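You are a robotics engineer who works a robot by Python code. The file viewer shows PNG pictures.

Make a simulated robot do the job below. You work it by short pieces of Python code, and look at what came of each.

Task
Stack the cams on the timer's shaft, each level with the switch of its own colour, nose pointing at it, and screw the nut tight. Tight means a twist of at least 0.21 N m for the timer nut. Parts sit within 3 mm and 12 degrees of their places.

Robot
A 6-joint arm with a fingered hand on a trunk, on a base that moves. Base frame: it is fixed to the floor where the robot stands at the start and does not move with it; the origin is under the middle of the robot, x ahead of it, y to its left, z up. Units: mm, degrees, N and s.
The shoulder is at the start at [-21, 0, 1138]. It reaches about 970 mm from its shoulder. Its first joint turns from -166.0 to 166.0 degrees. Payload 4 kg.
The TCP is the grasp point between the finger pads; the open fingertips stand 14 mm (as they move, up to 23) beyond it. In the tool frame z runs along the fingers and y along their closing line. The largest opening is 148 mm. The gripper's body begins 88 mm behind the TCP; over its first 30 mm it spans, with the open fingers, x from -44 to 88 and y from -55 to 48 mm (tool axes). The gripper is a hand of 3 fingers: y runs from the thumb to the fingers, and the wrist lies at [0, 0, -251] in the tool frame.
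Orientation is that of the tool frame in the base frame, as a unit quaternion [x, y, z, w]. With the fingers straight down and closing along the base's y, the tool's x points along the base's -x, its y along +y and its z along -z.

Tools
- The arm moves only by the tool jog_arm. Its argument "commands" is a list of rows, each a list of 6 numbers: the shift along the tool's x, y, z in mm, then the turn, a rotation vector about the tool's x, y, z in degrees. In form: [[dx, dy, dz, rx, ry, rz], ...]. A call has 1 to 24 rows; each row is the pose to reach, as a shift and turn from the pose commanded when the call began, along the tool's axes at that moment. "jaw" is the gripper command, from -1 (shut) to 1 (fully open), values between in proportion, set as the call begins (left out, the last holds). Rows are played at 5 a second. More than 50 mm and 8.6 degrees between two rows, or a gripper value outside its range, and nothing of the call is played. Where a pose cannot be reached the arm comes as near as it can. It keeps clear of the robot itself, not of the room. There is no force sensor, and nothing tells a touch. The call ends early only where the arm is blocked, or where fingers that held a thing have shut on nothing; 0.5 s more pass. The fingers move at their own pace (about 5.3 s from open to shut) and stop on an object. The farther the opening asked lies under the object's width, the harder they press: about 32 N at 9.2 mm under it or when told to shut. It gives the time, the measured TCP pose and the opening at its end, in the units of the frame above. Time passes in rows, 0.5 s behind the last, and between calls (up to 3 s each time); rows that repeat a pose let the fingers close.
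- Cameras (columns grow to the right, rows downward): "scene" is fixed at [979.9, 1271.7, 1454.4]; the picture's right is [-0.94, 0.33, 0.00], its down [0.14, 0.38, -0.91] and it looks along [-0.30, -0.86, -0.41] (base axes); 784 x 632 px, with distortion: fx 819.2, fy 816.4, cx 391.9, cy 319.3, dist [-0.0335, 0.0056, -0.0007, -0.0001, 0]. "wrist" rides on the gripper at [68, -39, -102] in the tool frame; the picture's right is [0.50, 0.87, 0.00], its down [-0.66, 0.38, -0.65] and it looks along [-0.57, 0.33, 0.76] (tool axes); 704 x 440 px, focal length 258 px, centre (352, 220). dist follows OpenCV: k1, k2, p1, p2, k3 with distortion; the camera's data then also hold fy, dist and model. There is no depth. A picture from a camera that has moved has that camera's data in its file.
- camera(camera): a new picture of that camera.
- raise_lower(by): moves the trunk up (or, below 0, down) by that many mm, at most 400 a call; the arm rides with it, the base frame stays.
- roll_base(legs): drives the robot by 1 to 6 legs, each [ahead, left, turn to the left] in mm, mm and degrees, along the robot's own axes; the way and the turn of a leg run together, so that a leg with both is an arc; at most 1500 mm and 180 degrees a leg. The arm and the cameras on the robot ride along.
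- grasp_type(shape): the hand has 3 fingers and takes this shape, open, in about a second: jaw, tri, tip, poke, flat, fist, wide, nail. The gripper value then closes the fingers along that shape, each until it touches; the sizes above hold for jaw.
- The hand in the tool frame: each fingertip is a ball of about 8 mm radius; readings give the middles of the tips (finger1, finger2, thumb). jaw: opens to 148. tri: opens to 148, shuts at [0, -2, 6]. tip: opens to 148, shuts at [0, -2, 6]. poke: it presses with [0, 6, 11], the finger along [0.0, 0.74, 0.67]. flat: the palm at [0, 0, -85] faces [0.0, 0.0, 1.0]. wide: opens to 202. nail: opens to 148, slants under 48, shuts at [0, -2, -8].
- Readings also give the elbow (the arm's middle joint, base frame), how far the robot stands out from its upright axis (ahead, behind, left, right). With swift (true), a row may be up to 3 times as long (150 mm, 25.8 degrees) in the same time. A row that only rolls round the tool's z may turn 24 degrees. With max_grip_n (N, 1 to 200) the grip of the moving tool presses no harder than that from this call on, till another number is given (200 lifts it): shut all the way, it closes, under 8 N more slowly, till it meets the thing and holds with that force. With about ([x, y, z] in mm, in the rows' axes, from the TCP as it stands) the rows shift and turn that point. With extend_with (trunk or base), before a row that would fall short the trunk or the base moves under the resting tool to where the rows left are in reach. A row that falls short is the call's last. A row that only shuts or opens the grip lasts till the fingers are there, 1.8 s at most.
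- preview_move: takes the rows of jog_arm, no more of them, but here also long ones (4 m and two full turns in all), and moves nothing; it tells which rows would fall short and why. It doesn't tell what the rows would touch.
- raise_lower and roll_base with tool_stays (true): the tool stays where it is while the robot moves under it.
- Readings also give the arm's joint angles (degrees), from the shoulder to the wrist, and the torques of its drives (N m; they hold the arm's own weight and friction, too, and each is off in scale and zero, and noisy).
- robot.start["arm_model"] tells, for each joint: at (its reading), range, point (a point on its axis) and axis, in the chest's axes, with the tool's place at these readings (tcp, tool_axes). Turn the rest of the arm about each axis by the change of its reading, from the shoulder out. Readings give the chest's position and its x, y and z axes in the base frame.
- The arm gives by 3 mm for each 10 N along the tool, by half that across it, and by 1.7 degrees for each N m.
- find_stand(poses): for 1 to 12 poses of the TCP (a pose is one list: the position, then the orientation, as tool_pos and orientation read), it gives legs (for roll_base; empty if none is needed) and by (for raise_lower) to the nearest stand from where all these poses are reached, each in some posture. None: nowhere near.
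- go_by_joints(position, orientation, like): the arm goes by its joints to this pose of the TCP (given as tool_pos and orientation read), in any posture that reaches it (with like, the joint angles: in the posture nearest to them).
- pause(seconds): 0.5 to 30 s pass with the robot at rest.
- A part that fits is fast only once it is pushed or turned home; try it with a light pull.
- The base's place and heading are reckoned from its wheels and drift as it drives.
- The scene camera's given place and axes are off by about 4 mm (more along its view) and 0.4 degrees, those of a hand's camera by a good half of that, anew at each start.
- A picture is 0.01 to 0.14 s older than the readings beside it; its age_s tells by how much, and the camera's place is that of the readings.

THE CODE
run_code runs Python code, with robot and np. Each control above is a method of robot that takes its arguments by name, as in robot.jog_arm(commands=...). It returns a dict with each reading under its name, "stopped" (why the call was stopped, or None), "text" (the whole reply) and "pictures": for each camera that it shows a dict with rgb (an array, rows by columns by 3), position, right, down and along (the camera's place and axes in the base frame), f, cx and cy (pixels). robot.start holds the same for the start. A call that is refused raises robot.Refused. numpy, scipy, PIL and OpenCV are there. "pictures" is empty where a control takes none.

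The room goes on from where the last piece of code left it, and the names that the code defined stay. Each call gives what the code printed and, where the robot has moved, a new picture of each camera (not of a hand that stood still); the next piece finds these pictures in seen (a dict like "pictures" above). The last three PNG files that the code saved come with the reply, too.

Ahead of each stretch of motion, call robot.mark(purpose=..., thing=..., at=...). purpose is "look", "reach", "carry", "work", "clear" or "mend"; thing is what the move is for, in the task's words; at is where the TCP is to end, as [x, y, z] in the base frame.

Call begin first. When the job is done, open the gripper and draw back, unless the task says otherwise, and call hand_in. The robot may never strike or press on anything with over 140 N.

Request:
begin()

```text
The code runs in /workdir/runs/start0.
t: 0.0
tool_pos: [336.6, 79.3, 1158.9]
orientation: [0.0, 1.0, -0.001, 0.0]
opening: 147.9
shape: jaw
fingertips: [[70.8, 41.3, 5.5], [-70.7, 41.4, 6.0], [-0.7, -82.2, 5.8]]
joint angles: [-13.8, -7.4, 0.0, 114.0, -1.8, 66.7, -75.6]
joint torques: [0.02, -8.35, 0.16, -6.97, -0.06, -0.03, -0.1]
elbow: [14.3, -2.3, 1512.9]
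trunk travel left (down, up): [-286.0, 31.0]
robot x, y, heading: [0.5, 0.5, 0.1]
stands out: [419.0, 269.0, 336.0, 260.0]
chest position: [-50.4, 0.8, 1141.0]
chest axes: [[0.9929, 0.0, -0.1192], [0.0, 1.0, 0.0], [0.1192, 0.0, 0.9929]]
at 0 s; pictures: scene, wrist
```

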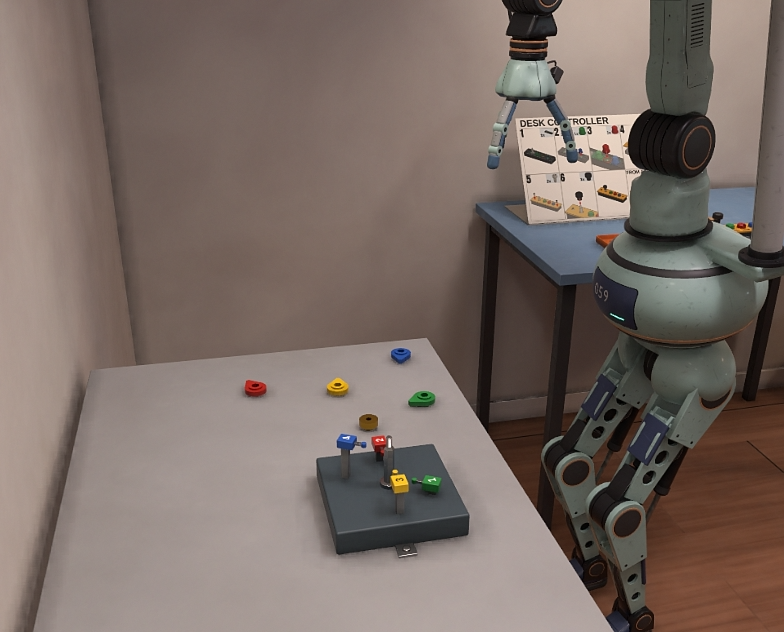

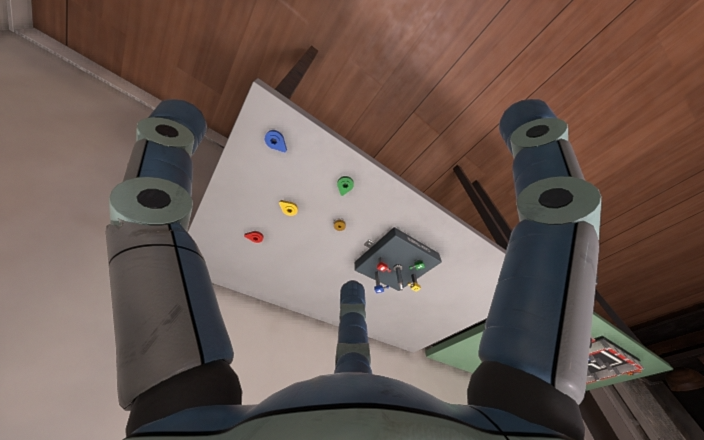

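```python
import cv2, json
from PIL import Image
st=robot.start
print(st.keys())
for k,v in st.items():
    if k not in('pictures',): print(k, v)
for k,p in st['pictures'].items():
    print(k,{a:(b if a!='rgb' else b.shape) for a,b in p.items()})
def crop(p,x0,y0,x1,y1,s,name):
    im=Image.fromarray(np.asarray(p['rgb']).astype(np.uint8)).crop((x0,y0,x1,y1)).resize(((x1-x0)*s,(y1-y0)*s),Image.BICUBIC)
    im.save(name)
P=st['pictures']
crop(P['scene'],300,400,490,570,6,'a.png')
crop(P['scene'],230,330,460,440,5,'b.png')
crop(P['wrist'],230,110,460,310,5,'c.png')
```

```text
dict_keys(['stopped', 'text', 't', 'tool_pos', 'orientation', 'opening', 'shape', 'fingertips', 'joint angles', 'joint torques', 'elbow', 'trunk travel left (down, up)', 'robot x, y, heading', 'stands out', 'chest position', 'chest axes', 'pictures', 'arm_model'])
stopped None
text t: 0.0
tool_pos: [336.6, 79.3, 1158.9]
orientation: [0.0, 1.0, -0.001, 0.0]
opening: 147.9
shape: jaw
fingertips: [[70.8, 41.3, 5.5], [-70.7, 41.4, 6.0], [-0.7, -82.2, 5.8]]
joint angles: [-13.8, -7.4, 0.0, 114.0, -1.8, 66.7, -75.6]
joint torques: [0.02, -8.35, 0.16, -6.97, -0.06, -0.03, -0.1]
elbow: [14.3, -2.3, 1512.9]
trunk travel left (down, up): [-286.0, 31.0]
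robot x, y, heading: [0.5, 0.5, 0.1]
stands out: [419.0, 269.0, 336.0, 260.0]
chest position: [-50.4, 0.8, 1141.0]
chest axes: [[0.9929, 0.0, -0.1192], [0.0, 1.0, 0.0], [0.1192, 0.0, 0.9929]]
t 0.0
tool_pos [336.6, 79.3, 1158.9]
orientation [0.0, 1.0, -0.001, 0.0]
opening 147.9
shape jaw
fingertips [[70.8, 41.3, 5.5], [-70.7, 41.4, 6.0], [-0.7, -82.2, 5.8]]
joint angles [-13.8, -7.4, 0.0, 114.0, -1.8, 66.7, -75.6]
joint torques [0.02, -8.35, 0.16, -6.97, -0.06, -0.03, -0.1]
elbow [14.3, -2.3, 1512.9]
trunk travel left (down, up) [-286.0, 31.0]
robot x, y, heading [0.5, 0.5, 0.1]
stands out [419.0, 269.0, 336.0, 260.0]
chest position [-50.4, 0.8, 1141.0]
chest axes [[0.9929, 0.0, -0.1192], [0.0, 1.0, 0.0], [0.1192, 0.0, 0.9929]]
arm_model {'at': [-13.79, -7.4, 0.0, 114.03, -1.78, 66.72, -75.6], 'range': [[-164.0, 164.0], [-84.0, 118.0], [0.0, 0.0], [2.0, 147.0], [-164.0, 164.0], [-115.0, 115.0], [-172.0, 172.0]], 'point': [[30.0, 0.0, -167.5], [30.0, 0.0, 0.0], [16.0, -3.4, 111.4], [19.8, -2.5, 376.2], [133.3, 25.3, 381.0], [352.0, 79.0, 313.7], [360.3, 79.0, 244.2]], 'axis': [[0.0, 0.0, -1.0], [-0.2383, 0.9712, 0.0], [0.0, 0.0, 0.0], [-0.2383, 0.9712, 0.0], [0.9306, 0.2283, -0.2862], [-0.2468, 0.9686, -0.0298], [0.1193, -0.0001, -0.9929]], 'slides': [False, False, False, False, False, False, False], 'tcp': [381.9, 79.0, 64.8], 'tool_axes': [[-0.9929, 0.0, -0.1193], [0.0001, 1.0, -0.0001], [0.1193, -0.0001, -0.9929]]}
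scene {'position': array([ 979.9, 1271.7, 1454.4]), 'right': array([-0.9428,  0.3334,  0.    ]), 'down': array([ 0.1358,  0.3841, -0.9132]), 'along': array([-0.3045, -0.861 , -0.4074]), 'f': 819.2, 'cx': 391.9, 'cy': 319.3, 'fy': 816.4, 'dist': array([-0.0335,  0.0056, -0.0007, -0.0001,  0.    ]), 'model': 'radial', 'age_s': 0.138, 'rgb': (632, 784, 3)}
wrist {'position': array([ 268.7,   40. , 1259.6]), 'right': array([-5.010e-01,  8.654e-01,  1.000e-04]), 'down': array([0.6544, 0.3787, 0.6546]), 'along': array([ 0.5665,  0.328 , -0.756 ]), 'f': 257.9, 'cx': 352.0, 'cy': 220.0, 'age_s': 0.137, 'rgb': (440, 704, 3)}
at 0 s; pictures: a.png, b.png, c.png
```

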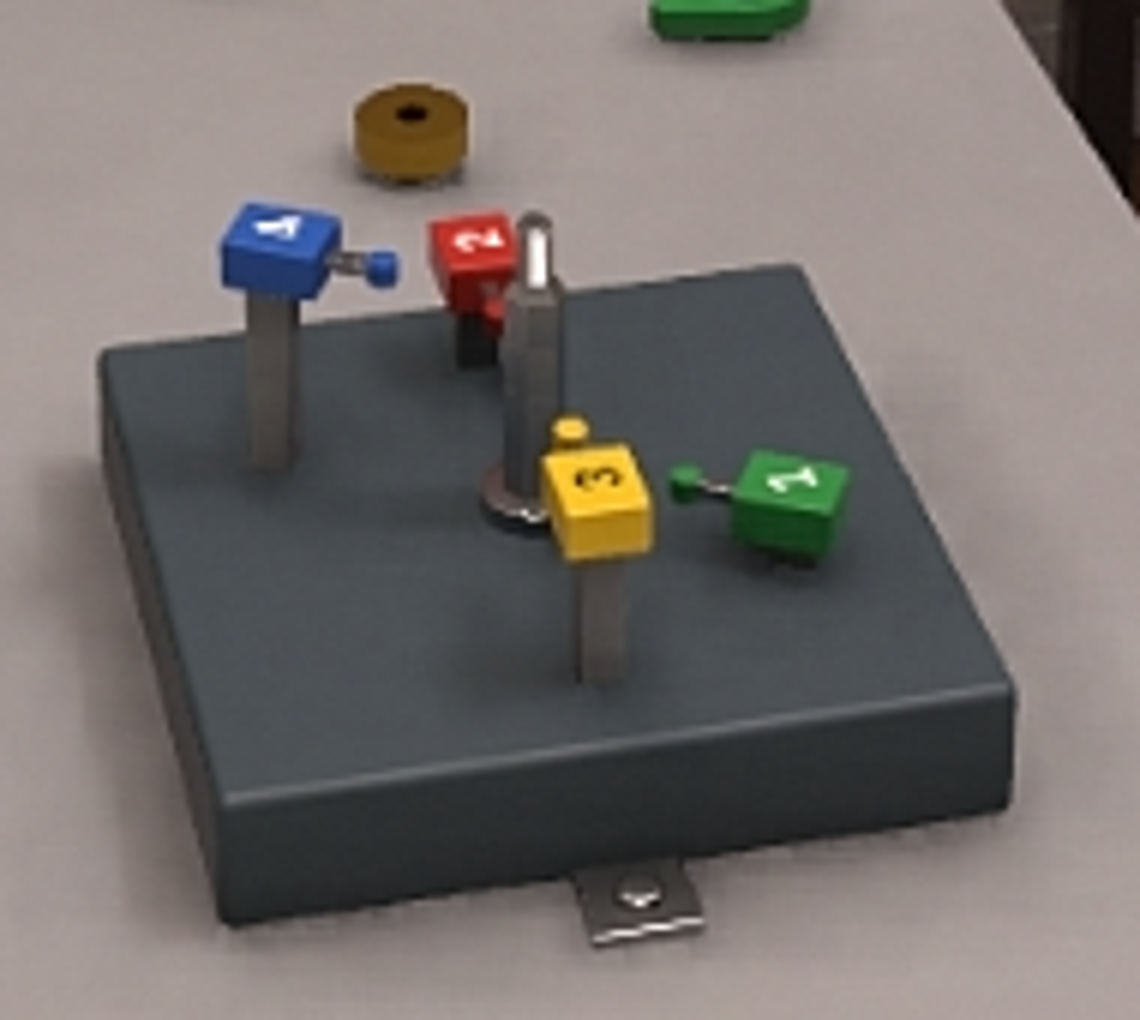

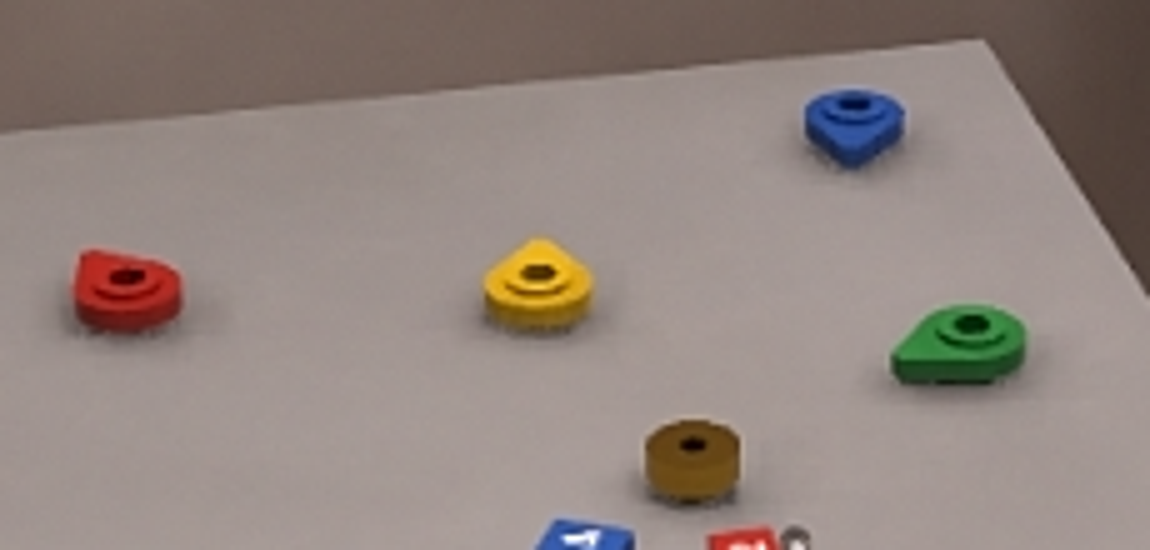

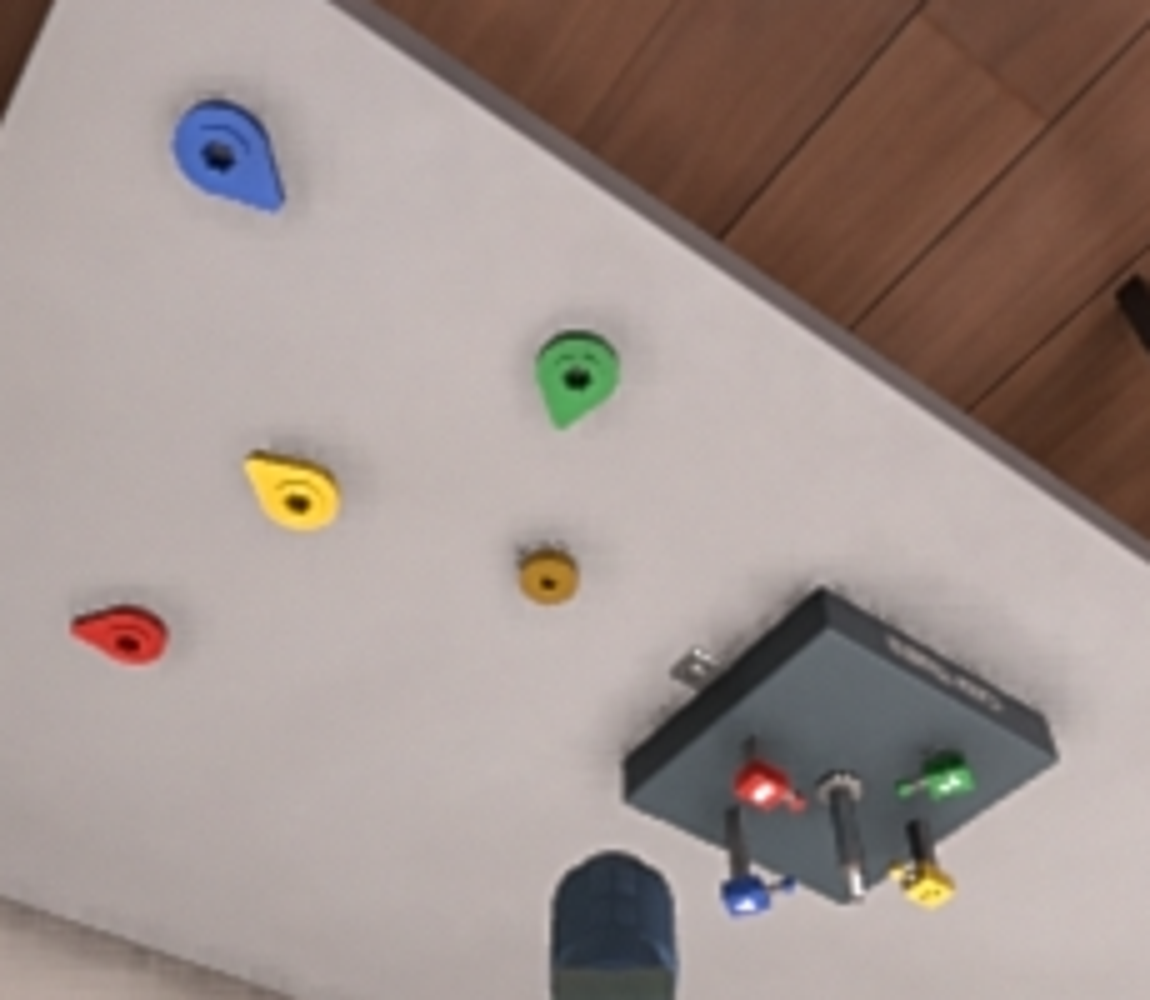

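```python
from scipy.spatial.transform import Rotation as Rot
from scipy.optimize import least_squares
np.set_printoptions(precision=2,suppress=True,linewidth=160)
def camR(p): return np.array([p['right'],p['down'],p['along']],float)
def Kof(p): return np.array([[p['f'],0,p['cx']],[0,p.get('fy',p['f']),p['cy']],[0,0,1.]])
def ray(p,uv):
    d=p.get('dist',None)
    n=cv2.undistortPoints(np.array(uv,float).reshape(1,1,2),Kof(p),None if d is None else np.array(d,float)).ravel()
    v=camR(p).T@np.array([n[0],n[1],1.]); return np.array(p['position'],float),v/np.linalg.norm(v)
def proj(p,X):
    X=np.atleast_2d(np.array(X,float)); c=(X-np.array(p['position']))@camR(p).T
    x=c[:,0]/c[:,2]; y=c[:,1]/c[:,2]
    d=p.get('dist',None)
    if d is not None:
        k1,k2,p1,p2,k3=d; r2=x*x+y*y; s=1+k1*r2+k2*r2**2+k3*r2**3
        x,y=x*s+2*p1*x*y+p2*(r2+2*x*x), y*s+p1*(r2+2*y*y)+2*p2*x*y
    return np.c_[p['f']*x+p['cx'],p.get('fy',p['f'])*y+p['cy']]
def tri(obs):
    A=np.zeros((3,3));b=np.zeros(3);rs=[]
    for p,uv in obs:
        o,v=ray(p,uv);M=np.eye(3)-np.outer(v,v);A+=M;b+=M@o;rs.append((o,M))
    X=np.linalg.solve(A,b); return X,np.array([np.linalg.norm(M@(X-o)) for o,M in rs])
def onz(p,uv,z):
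    o,v=ray(p,uv); return o+v*(z-o[2])/v[2]
S0,W0=P['scene'],P['wrist']
a=lambda x,y:(300+x/6-.5,400+y/6-.5)
b=lambda x,y:(230+x/5-.5,330+y/5-.5)
c=lambda x,y:(230+x/5-.5,110+y/5-.5)
pts={'blue':(b(854,103),c(219,156)),'green':(b(971,323),c(577,378)),'yellow':(b(538,271),c(297,502)),'red':(b(127,276),c(127,643)),'nut':(b(692,444),c(548,582)),
'shafttop':(a(535,220),c(857,893)),'sw4':(a(280,226),c(746,902)),'sw2':(a(478,240),c(763,790)),'sw3':(a(598,478),c(931,888)),'sw1':(a(792,480),c(951,779)),
'c1':(a(800,265),c(828,624)),'c2':(a(1012,685),c(1057,760)),'c3':(a(102,352),c(624,797)),'collar':(a(532,492),c(840,789)),'tablecorner':((427.5,338),(256,80.5))}
for k,(u,v) in pts.items(): print(k,*tri([(S0,u),(W0,v)]))
```

```text
blue [519.42  14.71 795.84] [0.31 0.31]
green [538.79 179.42 794.79] [0.54 0.54]
yellow [662.83 100.1  795.62] [0.27 0.27]
red [793.45  58.44 795.43] [0.84 0.84]
nut [648.74 223.75 795.4 ] [0.08 0.08]
shafttop [682.38 419.47 885.79] [0.56 0.56]
sw4 [729.98 386.24 874.47] [0.51 0.51]
sw2 [677.29 364.08 846.68] [0.12 0.12]
sw3 [688.83 477.82 859.  ] [0.74 0.74]
sw1 [636.35 455.24 831.38] [0.27 0.27]
c1 [591.19 347.42 811.67] [0.57 0.57]
c2 [610.95 513.   812.18] [1.03 1.03]
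c3 [757.06 329.   811.16] [1.16 1.16]
collar [684.55 422.28 817.66] [0.16 0.16]
tablecorner [441.13 -46.01 780.5 ] [0.24 0.24]
at 0 s; pictures: none, as the robot has not moved
```

```python
def shot(cam,n=1):
    ims=[]
    for i in range(n):
        r=robot.camera(camera=cam); p=r['pictures'][cam]; ims.append(np.asarray(p['rgb']).astype(float))
    p=dict(p); p['rgb']=np.mean(ims,0); p['r']={k:v for k,v in r.items() if k!='pictures'}; p['sd']=np.std(ims,0).mean()
    return p
S0=shot('scene',6); W0=shot('wrist',6)
print(S0['sd'],W0['sd'],S0['r'])
crop(S0,460,0,620,180,6,'a.png')
crop(S0,330,405,450,520,9,'b.png')
for uv in [(427.5,338),(500,455),(560,551),(605,624),(92,370),(35,630)]: print(uv,onz(S0,uv,780))
def qdown(yaw):
    # tool z down; yaw = base angle of the tool's x axis
    c_,s_=np.cos(np.radians(yaw)),np.sin(np.radians(yaw))
    return Rot.from_matrix(np.array([[c_,s_,0],[s_,-c_,0],[0,0,-1]]).T)
poses=[[x,y,z,*qdown(180).as_quat()] for x,y,z in [(519,15,795),(539,179,795),(663,100,795),(793,58,795),(793,58,930),(649,224,795),(683,421,830),(683,421,960)]]
print(robot.find_stand(poses=[[float(v) for v in p] for p in poses]))
```

```text
0.6772375216952207 4.3838229464302 {'stopped': None, 'text': 'taken', 'taken': ''}
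(427.5, 338) [440.84 -47.29 780.  ]
(500, 455) [489.89 364.09 780.  ]
(560, 551) [515.25 582.24 780.  ]
(605, 624) [530.37 706.65 780.  ]
(92, 370) [1053.52 -121.66  780.  ]
(35, 630) [1124.89  507.72  780.  ]
{'stopped': None, 'text': 'legs: [[300.0, 225.0, 0.0]]\nby: 0.0', 'legs': [[300.0, 225.0, 0.0]], 'by': 0.0, 'pictures': {}}
at 0 s; pictures: scene, wrist, a.png, b.png
```

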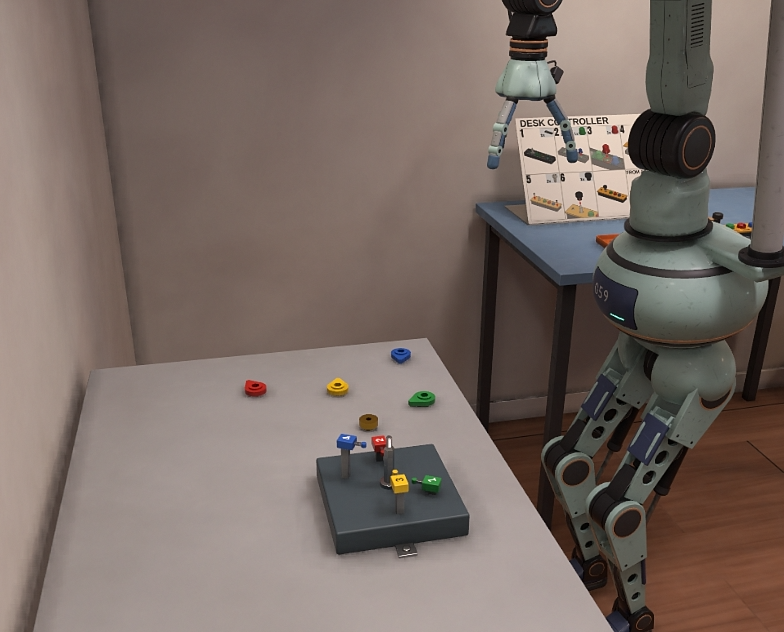

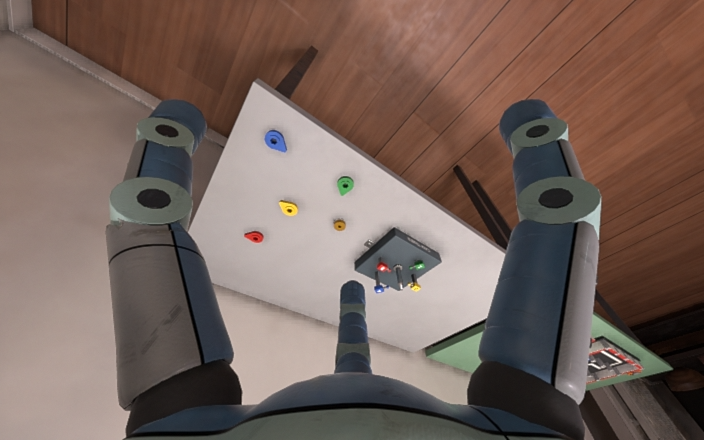

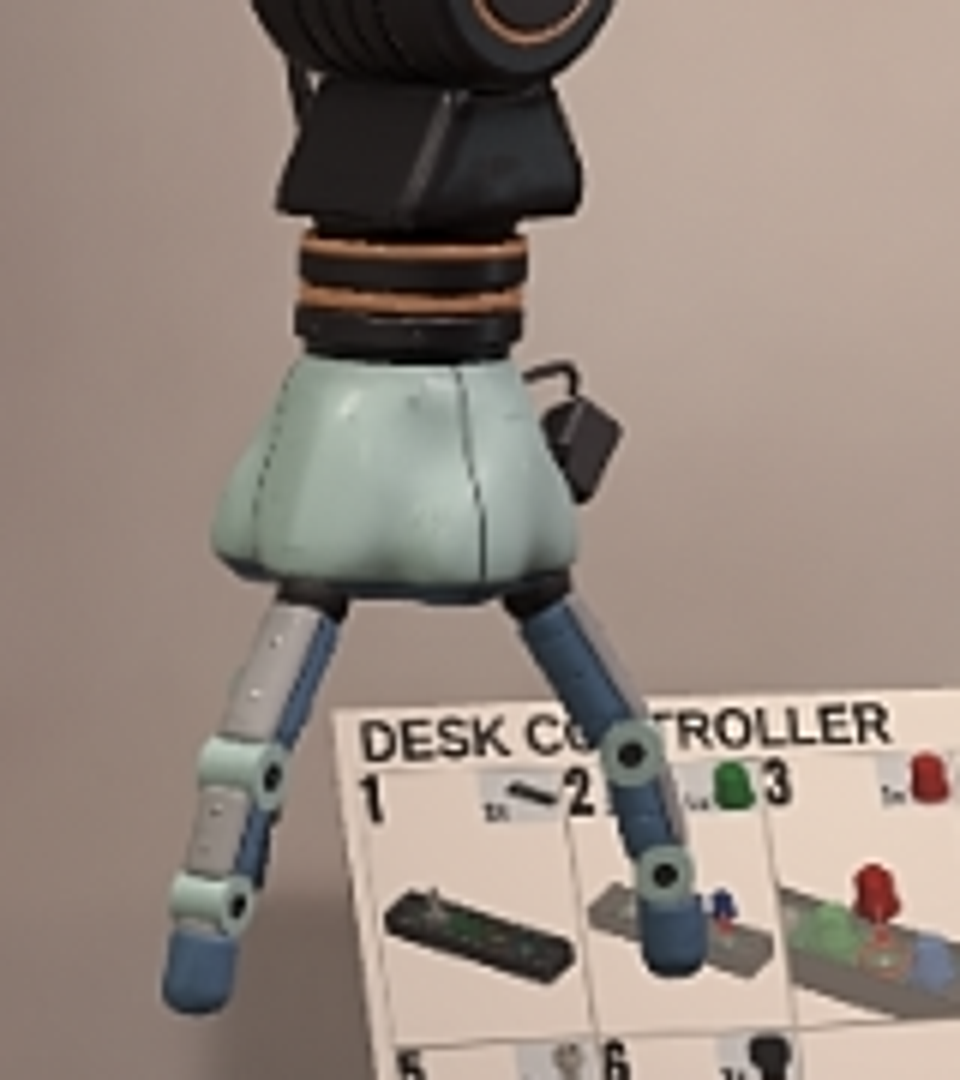

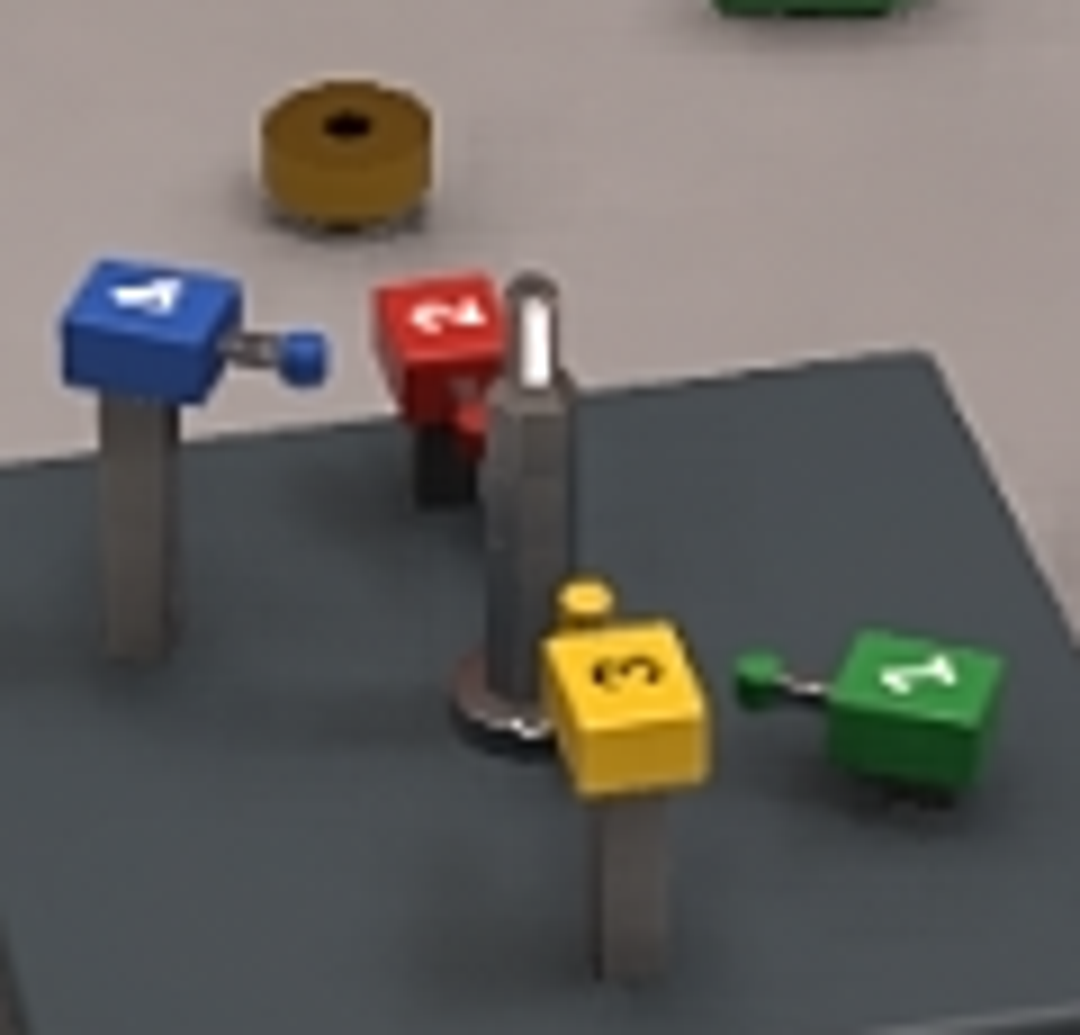

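```python
e=lambda x,y:(330+x/9-.5,405+y/9-.5)
sh=np.array([683.5,421])
for n,u,v in [('blue',e(304,347),c(786,886)),('green',e(760,668),c(906,790)),('yellow',e(586,597),c(897,873)),('red',e(475,420),c(798,804))]:
    X,r=tri([(S0,u),(W0,v)]); d=X[:2]-sh; print(n,X,r,np.hypot(*d),np.degrees(np.arctan2(d[1],d[0])))
for n,h,v in [('blue',c(219,156),c(281,210)),('green',c(577,378),c(561,429)),('yellow',c(297,502),c(245,462)),('red',c(127,643),c(70,632))]:
    H=onz(W0,h,795);N=onz(W0,v,792);d=N-H;print(n,H,np.hypot(*d[:2]),np.degrees(np.arctan2(d[1],d[0])))
def ony(p,uv,y):
    o,v=ray(p,uv); return o+v*(y-o[1])/v[1]
for uv,ys in [((592,285),(0,-50)),((542,455),(-100,-130,-160)),((590,510),(100,130,160))]:
    for y in ys: print(uv,ony(S0,uv,y))
print(onz(S0,(590,588),0),onz(S0,(630,632),0))
print(proj(S0,[np.array(st['tool_pos'])+Rot.from_quat(st['orientation']).apply(t) for t in st['fingertips']]))
import inspect
print([m for m in dir(robot) if not m.startswith('_')])
```

```text
blue [711.69 399.98 870.27] [0.42 0.42] 35.16907700208629 -36.707886223611084
green [656.49 442.82 829.29] [0.24 0.24] 34.72220730519221 141.07668517761283
yellow [687.92 455.75 857.3 ] [0.23 0.23] 35.034249457399426 82.759719170982
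red [680.98 388.5  843.52] [0.3 0.3] 32.601849307519146 -94.44116262566638
blue [520.18  14.51 795.  ] 29.97233626420595 68.97440170118867
green [539.2  179.13 795.  ] 29.71618398405632 15.113633374439333
yellow [663.04 100.29 795.  ] 29.335501088634103 -104.93559330166865
red [792.81  58.81 795.  ] 28.944873227220793 -69.60453870834971
(592, 285) [115.14   0.   864.56]
(592, 285) [ 81.14 -50.   841.36]
(542, 455) [ 131.59 -100.    411.16]
(542, 455) [ 113.04 -130.    388.34]
(542, 455) [  94.48 -160.    365.52]
(590, 510) [128.05 100.   398.61]
(590, 510) [149.86 130.   425.64]
(590, 510) [171.68 160.   452.67]
[-21.75 -65.45   0.  ] [-30.89  95.3    0.  ]
[[569.56 157.67]
 [491.02 164.57]
 [496.37 145.52]]
['Refused', 'start']
at 0 s; pictures: none, as the robot has not moved
```

```python
for p in poses: print(p[:3],robot.find_stand(poses=[[float(v) for v in p]])['text'].replace('\n',' '))
AM=st['arm_model']
def fk(q):
    R=np.eye(3);t=np.zeros(3)
    for i in range(7):
        ax=np.array(AM['axis'][i]); 
        if not ax.any(): continue
        Ri=Rot.from_rotvec(ax/np.linalg.norm(ax)*np.radians(q[i]-AM['at'][i])).as_matrix(); pt=np.array(AM['point'][i])
        t=t+R@(pt-Ri@pt); R=R@Ri
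    return R@np.array(AM['tcp'])+t, R@np.array(AM['tool_axes']).T
def ik(pos,rot,cp,ca,q0):
    C=np.array(ca).T; p=C.T@(np.array(pos)-cp); Rm=C.T@rot.as_matrix()
    idx=[0,1,3,4,5,6]
    def f(x):
        q=np.zeros(7);q[idx]=x;a_,b_=fk(q)
        return np.r_[a_-p,200*Rot.from_matrix(b_@Rm.T).as_rotvec()]
    s=least_squares(f,np.array(q0,float)[idx]);q=np.zeros(7);q[idx]=s.x;return q,s.cost
for B in [(200,200),(230,220),(300,225)]:
    print(B)
    for p in poses:
        print(p[:3],*ik(p[:3],qdown(180),np.array(st['chest position'])+[*B,0],st['chest axes'],st['joint angles']))
```

```text
[519, 15, 795] legs: [] by: 0.0
[539, 179, 795] legs: [[75.0, 0.0, 0.0]] by: 0.0
[663, 100, 795] legs: [[150.0, 0.0, 0.0]] by: 0.0
[793, 58, 795] legs: [[300.0, 225.0, 0.0]] by: 0.0
[793, 58, 930] legs: [[300.0, 225.0, 0.0]] by: 0.0
[649, 224, 795] legs: [[150.0, 0.0, 0.0]] by: 0.0
[683, 421, 830] legs: [[225.0, 150.0, 0.0]] by: 0.0
[683, 421, 960] legs: [[225.0, 150.0, 0.0]] by: 0.0
(200, 200)
[519, 15, 795] [  28.1    38.22    0.    125.55   17.64   10.67 -135.28] 2.2289135002082595e-26
[539, 179, 795] [  3.39  36.26   0.   130.44   3.58   6.47 -96.93] 3.0354351824054095e-26
[663, 100, 795] [  11.6    44.27    0.    104.28    3.28   24.78 -104.5 ] 6.273647155010034e-20
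[793, 58, 795] [  12.97   58.58    0.     69.      2.14   45.76 -104.37] 3.80362939853162e-26
[793, 58, 930] [  13.3    45.57    0.     70.7     1.87   57.08 -104.23] 1.1110166430788361e-22
[649, 224, 795] [ -2.78  42.35   0.   109.33  -0.91  21.48 -86.39] 5.9273235019226035e-24
[683, 421, 830] [-23.49  45.44   0.    92.66  -4.67  35.7  -62.87] 8.911113042885058e-27
[683, 421, 960] [-24.14  32.2    0.    92.19  -3.68  49.42 -63.61] 5.02614580609346e-22
(230, 220)
[519, 15, 795] [  32.89   37.83    0.    128.36   24.86    8.85 -147.3 ] 9.311755578152781e-21
[539, 179, 795] [   7.05   35.38    0.    135.39   18.98    2.57 -115.96] 1.6722285806961634e-26
[663, 100, 795] [  14.68   42.51    0.    109.49    4.74   21.44 -108.99] 1.5904053067501608e-26
[793, 58, 795] [  15.42   55.43    0.     76.49    2.74   41.5  -107.37] 3.108008836071323e-25
[793, 58, 930] [  15.83   42.      0.     78.07    2.32   53.36 -107.11] 2.3196029768415937e-22
[649, 224, 795] [ -0.41  40.29   0.   115.52  -0.16  17.34 -89.44] 1.4696901169198164e-21
[683, 421, 830] [-22.77  41.96   0.   100.96  -5.16  30.85 -62.94] 2.5200418150101583e-19
[683, 421, 960] [-23.45  27.79   0.   100.49  -3.81  45.49 -64.02] 2.7015205563691253e-24
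(300, 225)
[519, 15, 795] [ 40.25  36.66   0.   137.65 -95.76  -4.45 -34.27] 7.618453841672343e-20
[539, 179, 795] [  9.88  34.65   0.   146.91  -8.06  -8.39 -91.84] 1.9759810653067003e-18
[663, 100, 795] [  17.8    38.56    0.    122.45    9.59   12.64 -117.04] 1.1382952945718222e-20
[793, 58, 795] [  17.86   48.44    0.     93.76    4.03   31.34 -111.18] 1.1778338731541205e-26
[793, 58, 930] [  18.39   33.56    0.     95.21    3.06   44.77 -110.44] 4.641025160500147e-24
[649, 224, 795] [  0.27  36.62   0.   128.75   0.24   7.77 -90.51] 5.255123247475555e-27
[683, 421, 830] [-25.6   36.65   0.   114.95  -7.76  22.41 -57.38] 1.4772499220359637e-26
[683, 421, 960] [-26.47  20.39   0.   114.47  -4.83  39.1  -59.94] 7.124423110932644e-27
at 0 s; pictures: scene, wrist
```

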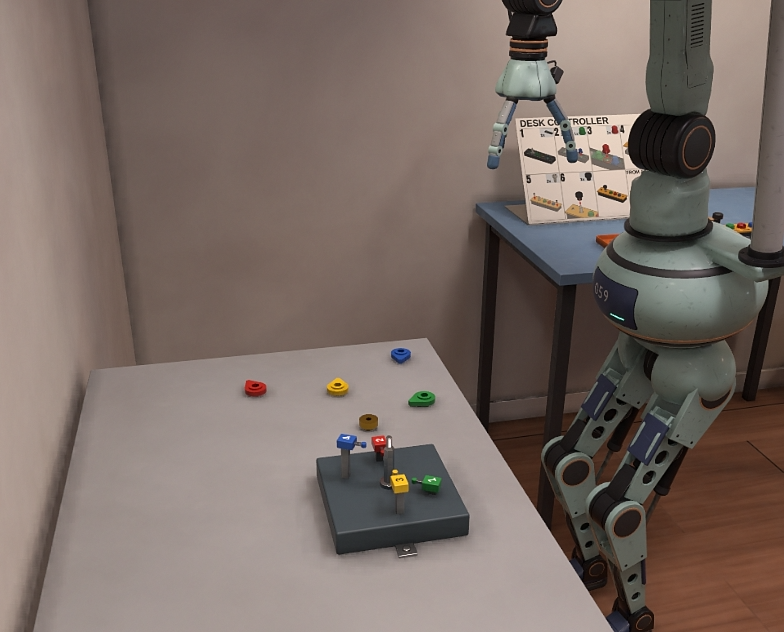

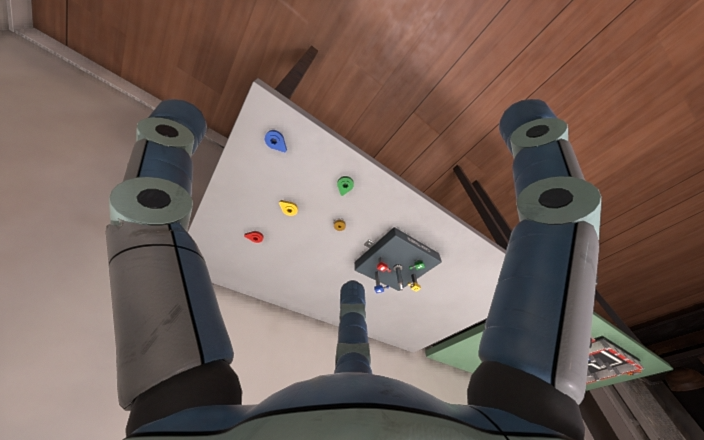

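```python
print(onz(W0,(426,350),780),onz(W0,(598,316),780))
LOG=[]
robot.mark(purpose="reach",thing="green cam",at=[516,259,1159])
r=robot.roll_base(legs=[[180,180,0]])
print(r['text']); LOG.append(r)
```

```text
[1115.99  903.72  780.  ] [ 579.74 1251.96  780.  ]
t: 2.1
tool_pos: [515.1, 260.1, 1159.0]
orientation: [0.001, 1.0, -0.001, -0.001]
opening: 147.9
shape: jaw
fingertips: [[70.8, 41.3, 5.5], [-70.7, 41.4, 6.0], [-0.7, -82.2, 5.8]]
joint angles: [-13.8, -7.4, 0.0, 114.0, -1.8, 66.8, -75.6]
joint torques: [0.0, -8.97, 0.08, -7.13, -0.12, 0.03, -0.06]
elbow: [192.9, 177.1, 1515.1]
trunk travel left (down, up): [-286.0, 31.0]
robot x, y, heading: [176.8, 177.8, -0.1]
stands out: [420.0, 268.0, 338.0, 260.0]
chest position: [129.4, 181.5, 1140.9]
chest axes: [[0.9928, -0.0017, -0.1202], [0.0015, 1.0, -0.0012], [0.1202, 0.001, 0.9928]]
at 2 s; pictures: scene, wrist
```

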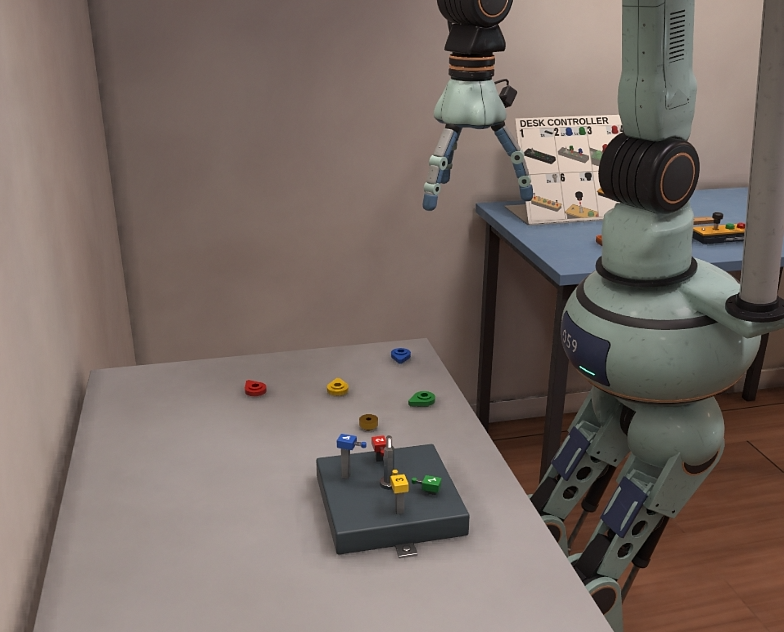

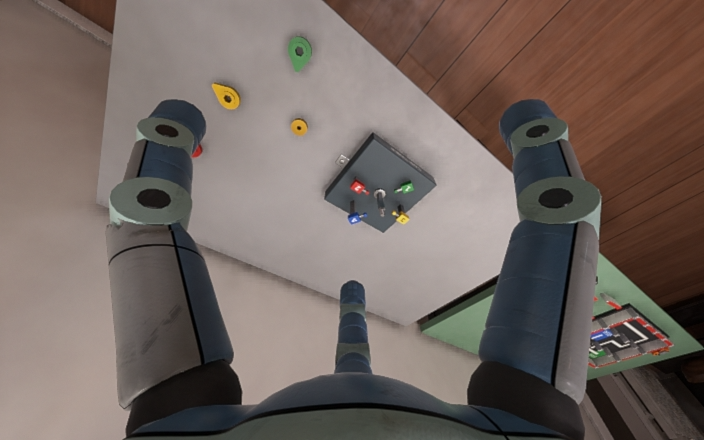

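```python
W1=shot('wrist',6)
print({k:v for k,v in W1.items() if k!='rgb'})
print({k:v for k,v in W0.items() if k!='rgb'})
crop(W1,200,25,330,145,8,'a.png')
crop(W1,315,125,445,240,8,'b.png')
print(proj(W1,[[538.8,179.4,795],[662.8,100.1,795.5],[648.7,223.8,795.4],[682.4,419.5,886]]))
```

```text
{'position': array([ 447.7,  220.7, 1260.5]), 'right': array([-0.5 ,  0.87, -0.  ]), 'down': array([0.66, 0.38, 0.65]), 'along': array([ 0.57,  0.32, -0.76]), 'f': 257.9, 'cx': 352.0, 'cy': 220.0, 'age_s': 0.132, 'r': {'stopped': None, 'text': 'taken', 'taken': ''}, 'sd': np.float64(6.265779454976531)}
{'position': array([ 268.7,   40. , 1259.6]), 'right': array([-0.5 ,  0.87,  0.  ]), 'down': array([0.65, 0.38, 0.65]), 'along': array([ 0.57,  0.33, -0.76]), 'f': 257.9, 'cx': 352.0, 'cy': 220.0, 'age_s': 0.137, 'r': {'stopped': None, 'text': 'taken', 'taken': ''}, 'sd': np.float64(4.3838229464302)}
[[298.56  48.72]
 [226.6   96.84]
 [298.35 125.96]
 [381.86 211.85]]
at 2 s; pictures: a.png, b.png
```

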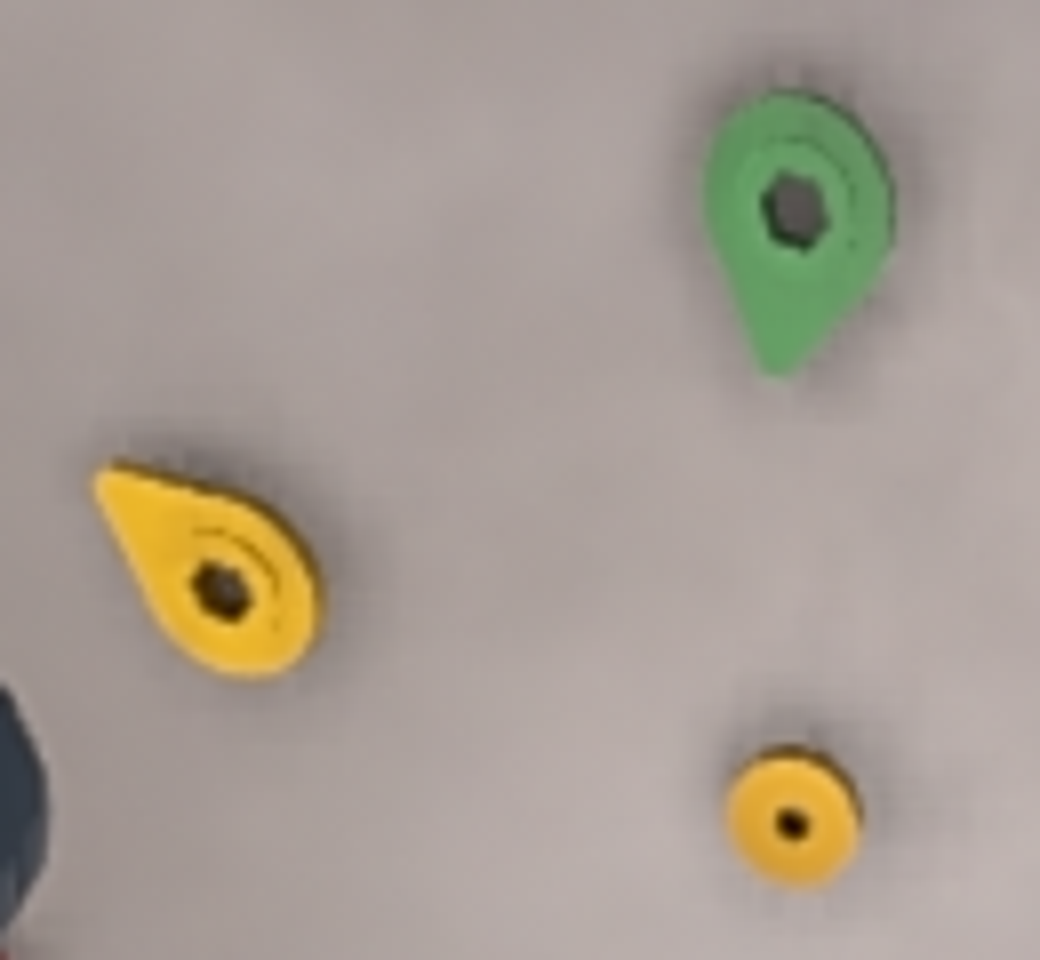

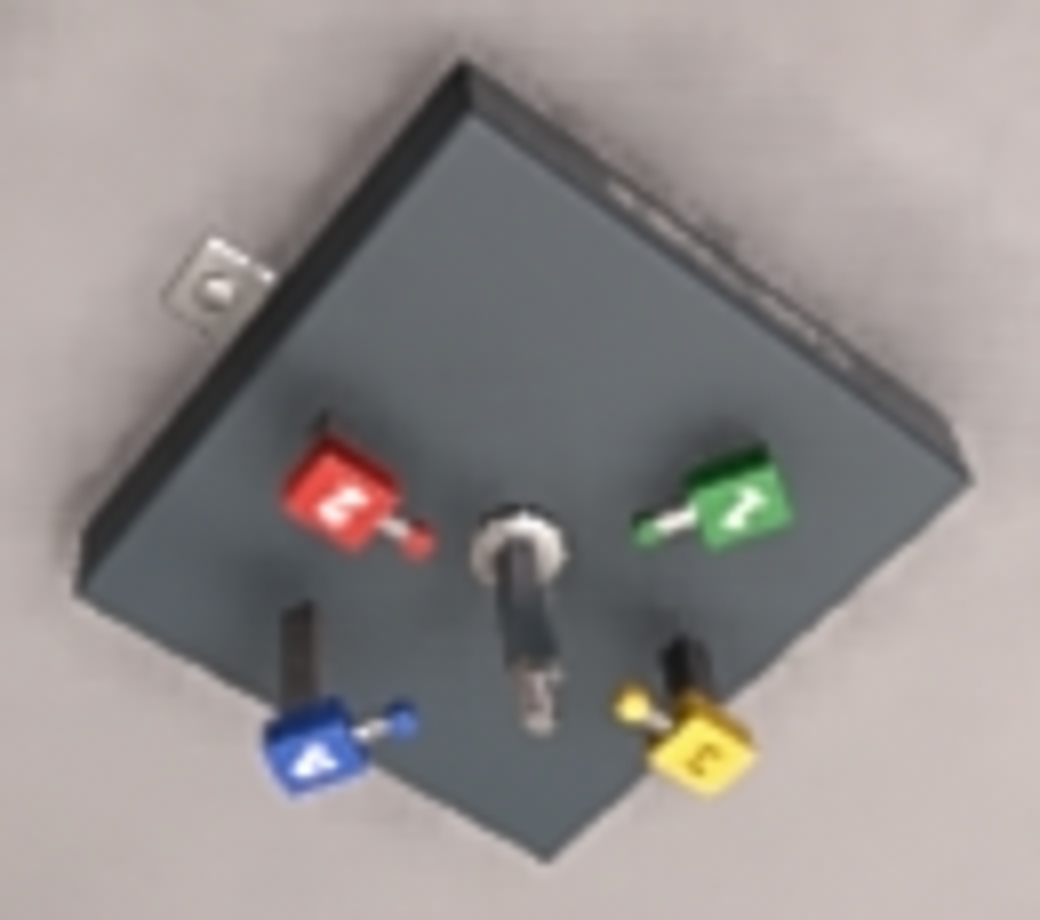

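```python
g=lambda x,y:(200+x/8-.5,25+y/8-.5)
G=onz(W1,g(795,211),795); N=onz(W1,g(776,378),792); print(G,np.degrees(np.arctan2(*(N-G)[1::-1])))
from scipy.interpolate import PchipInterpolator
def yaw_of(R): 
    x=R.as_matrix()[:,0]; return np.degrees(np.arctan2(x[1],x[0]))
# nominal camera mount
CAMP=np.array([68,-39.25,-101.6])
def toolpose(r): return np.array(r['tool_pos'],float),Rot.from_quat(r['orientation'])
CMD={'p':np.array(r['tool_pos'],float),'R':Rot.from_quat(r['orientation']),'yaw':180.}
def jawof(mm): return float(np.clip(mm/74.-1,-1,1))
def rows_of(poses):
    p0,R0=CMD['p'],CMD['R']
    return [[float(v) for v in np.r_[R0.inv().apply(p-p0),(R0.inv()*R).as_rotvec(degrees=True)]] for p,R in poses]
def ease(n):
    # trapezoid speed profile
    k=min(3,n//2); w=np.ones(n)
    for i in range(k): w[i]=w[-1-i]=(i+1)/(k+1)
    return np.cumsum(w)/w.sum()
def plan(wps,step=40,astep=8.3,nmin=2,tilt=None):
    W=np.array([np.r_[CMD['p'],CMD['yaw']]]+[list(w) for w in wps],float)
    d=np.diff(W,axis=0); L=np.maximum(np.linalg.norm(d[:,:3],axis=1)/step,np.abs(d[:,3])/astep)+1e-6
    u=np.r_[0,np.cumsum(L**0.7)]; f=PchipInterpolator(u,W)
    uu=np.linspace(0,u[-1],800); Q=f(uu); d=np.diff(Q,axis=0)
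    s=np.r_[0,np.cumsum(np.maximum(np.linalg.norm(d[:,:3],axis=1)/step,np.abs(d[:,3])/astep)+1e-9)]
    n=nmin
    while np.diff(np.r_[0,ease(n)]).max()*s[-1]>1: n+=1
    Q=f(np.interp(ease(n)*s[-1],s,uu)); return Q
TILT=Rot.identity()
def play(Q,jaw=None,preview=False,quiet=False,**kw):
    global r
    poses=[(q[:3],TILT*qdown(q[3])) for q in Q]
    if preview: return robot.preview_move(commands=rows_of(poses))['text']
    if jaw is not None: kw['jaw']=jaw
    r=robot.jog_arm(commands=rows_of(poses),**kw); LOG.append(r)
    CMD.update(p=np.array(poses[-1][0]),R=poses[-1][1],yaw=float(Q[-1][3]))
    p,R=toolpose(r)
    if not quiet or r['stopped']:
        print('t',r['t'],'stopped',r['stopped'],'| cmd',CMD['p'],CMD['yaw'],'| meas',p,'rot err',(R*CMD['R'].inv()).as_rotvec(degrees=True),'open',r['opening'])
        print('  q',r['joint angles'],'tau',r['joint torques'],'tips',r['fingertips'])
    return r
Q=plan([[G[0],G[1],838,135]]); print(len(Q),play(Q,preview=True))
robot.mark(purpose="reach",thing="green cam",at=[float(G[0]),float(G[1]),795])
play(Q,jaw=jawof(56)); print(r['text'])
```

```text
[541.11 180.88 795.  ] 14.009769381354337
12 every row is in reach
fingertips at the last pose, as now bent (base frame): [[520.0, 258.0, 833.0], [621.0, 158.0, 833.0], [483.0, 121.0, 833.0]]
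t 5.6 stopped None | cmd [541.11 180.88 838.  ] 135.0 | meas [541.7 179.8 838.9] rot err [ 0.02 -0.26  0.08] open 56.6
  q [-0.2, 30.3, 0.0, 127.6, -0.3, 15.1, -44.6] tau [0.49, -15.07, 0.22, -2.83, 0.07, -0.08, -0.13] tips [[31.3, 18.4, 6.9], [-31.2, 18.0, 5.1], [-0.2, -36.5, 5.6]]
t: 5.6
tool_pos: [541.7, 179.8, 838.9]
orientation: [0.382, 0.924, 0.001, 0.002]
opening: 56.6
shape: jaw
fingertips: [[31.3, 18.4, 6.9], [-31.2, 18.0, 5.1], [-0.2, -36.5, 5.6]]
joint angles: [-0.2, 30.3, 0.0, 127.6, -0.3, 15.1, -44.6]
joint torques: [0.49, -15.07, 0.22, -2.83, 0.07, -0.08, -0.13]
elbow: [411.7, 179.9, 1410.7]
joints allow a turn about the tool's z of: [220.0, -130.0]
trunk travel left (down, up): [-286.0, 31.0]
robot x, y, heading: [178.2, 177.3, -0.3]
stands out: [436.0, 269.0, 336.0, 260.0]
chest position: [127.8, 178.3, 1142.7]
chest axes: [[0.9929, -0.0015, -0.1192], [0.0015, 1.0, 0.0], [0.1192, -0.0001, 0.9929]]
at 6 s; pictures: scene, wrist
```

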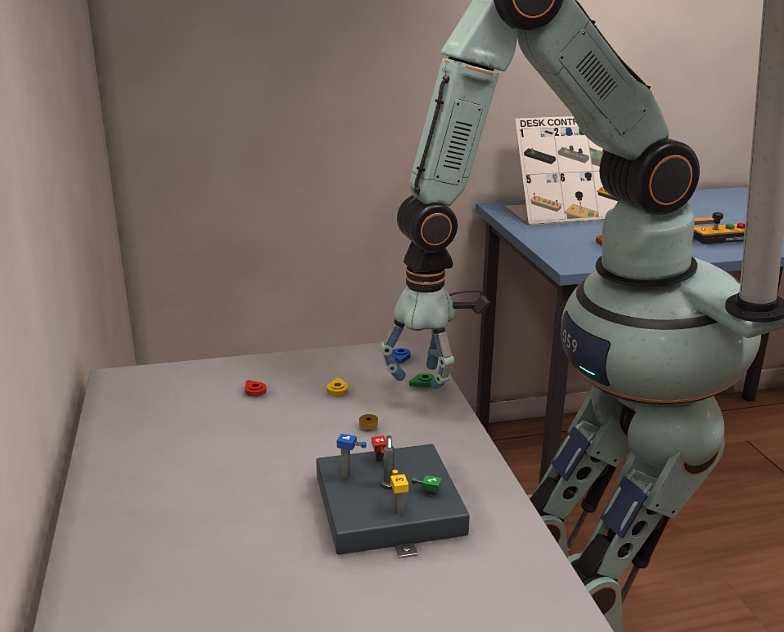

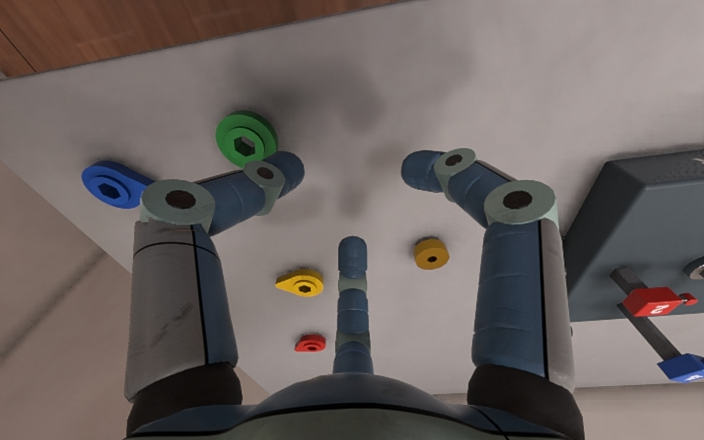

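```python
W2=shot('wrist',6); S2=shot('scene',6); W2['rd']=r; S2['rd']=r
W1['rd']=LOG[0]; W0['rd']=st
crop(W2,200,95,320,205,8,'a.png')
crop(S2,360,280,500,440,6,'b.png')
print(onz(W2,(245,145),795),onz(S2,(424,376.5),795))
for n,uv in [('blue',(109,190)),('yellow',(305,288)),('red',(311,346)),('nut',(431,259))]: print(n,onz(W2,uv,795))
d=np.abs(S2['rgb']-S0['rgb']).max(2); Image.fromarray(np.clip(d*3,0,255).astype(np.uint8)).save('c.png')
```

```text
[512.97 121.65 795.  ] [515.59 123.28 795.  ]
blue [518.02  16.14 795.  ]
yellow [658.81 101.38 795.  ]
red [781.72  60.51 795.  ]
nut [646.75 221.68 795.  ]
at 6 s; pictures: a.png, b.png, c.png
```

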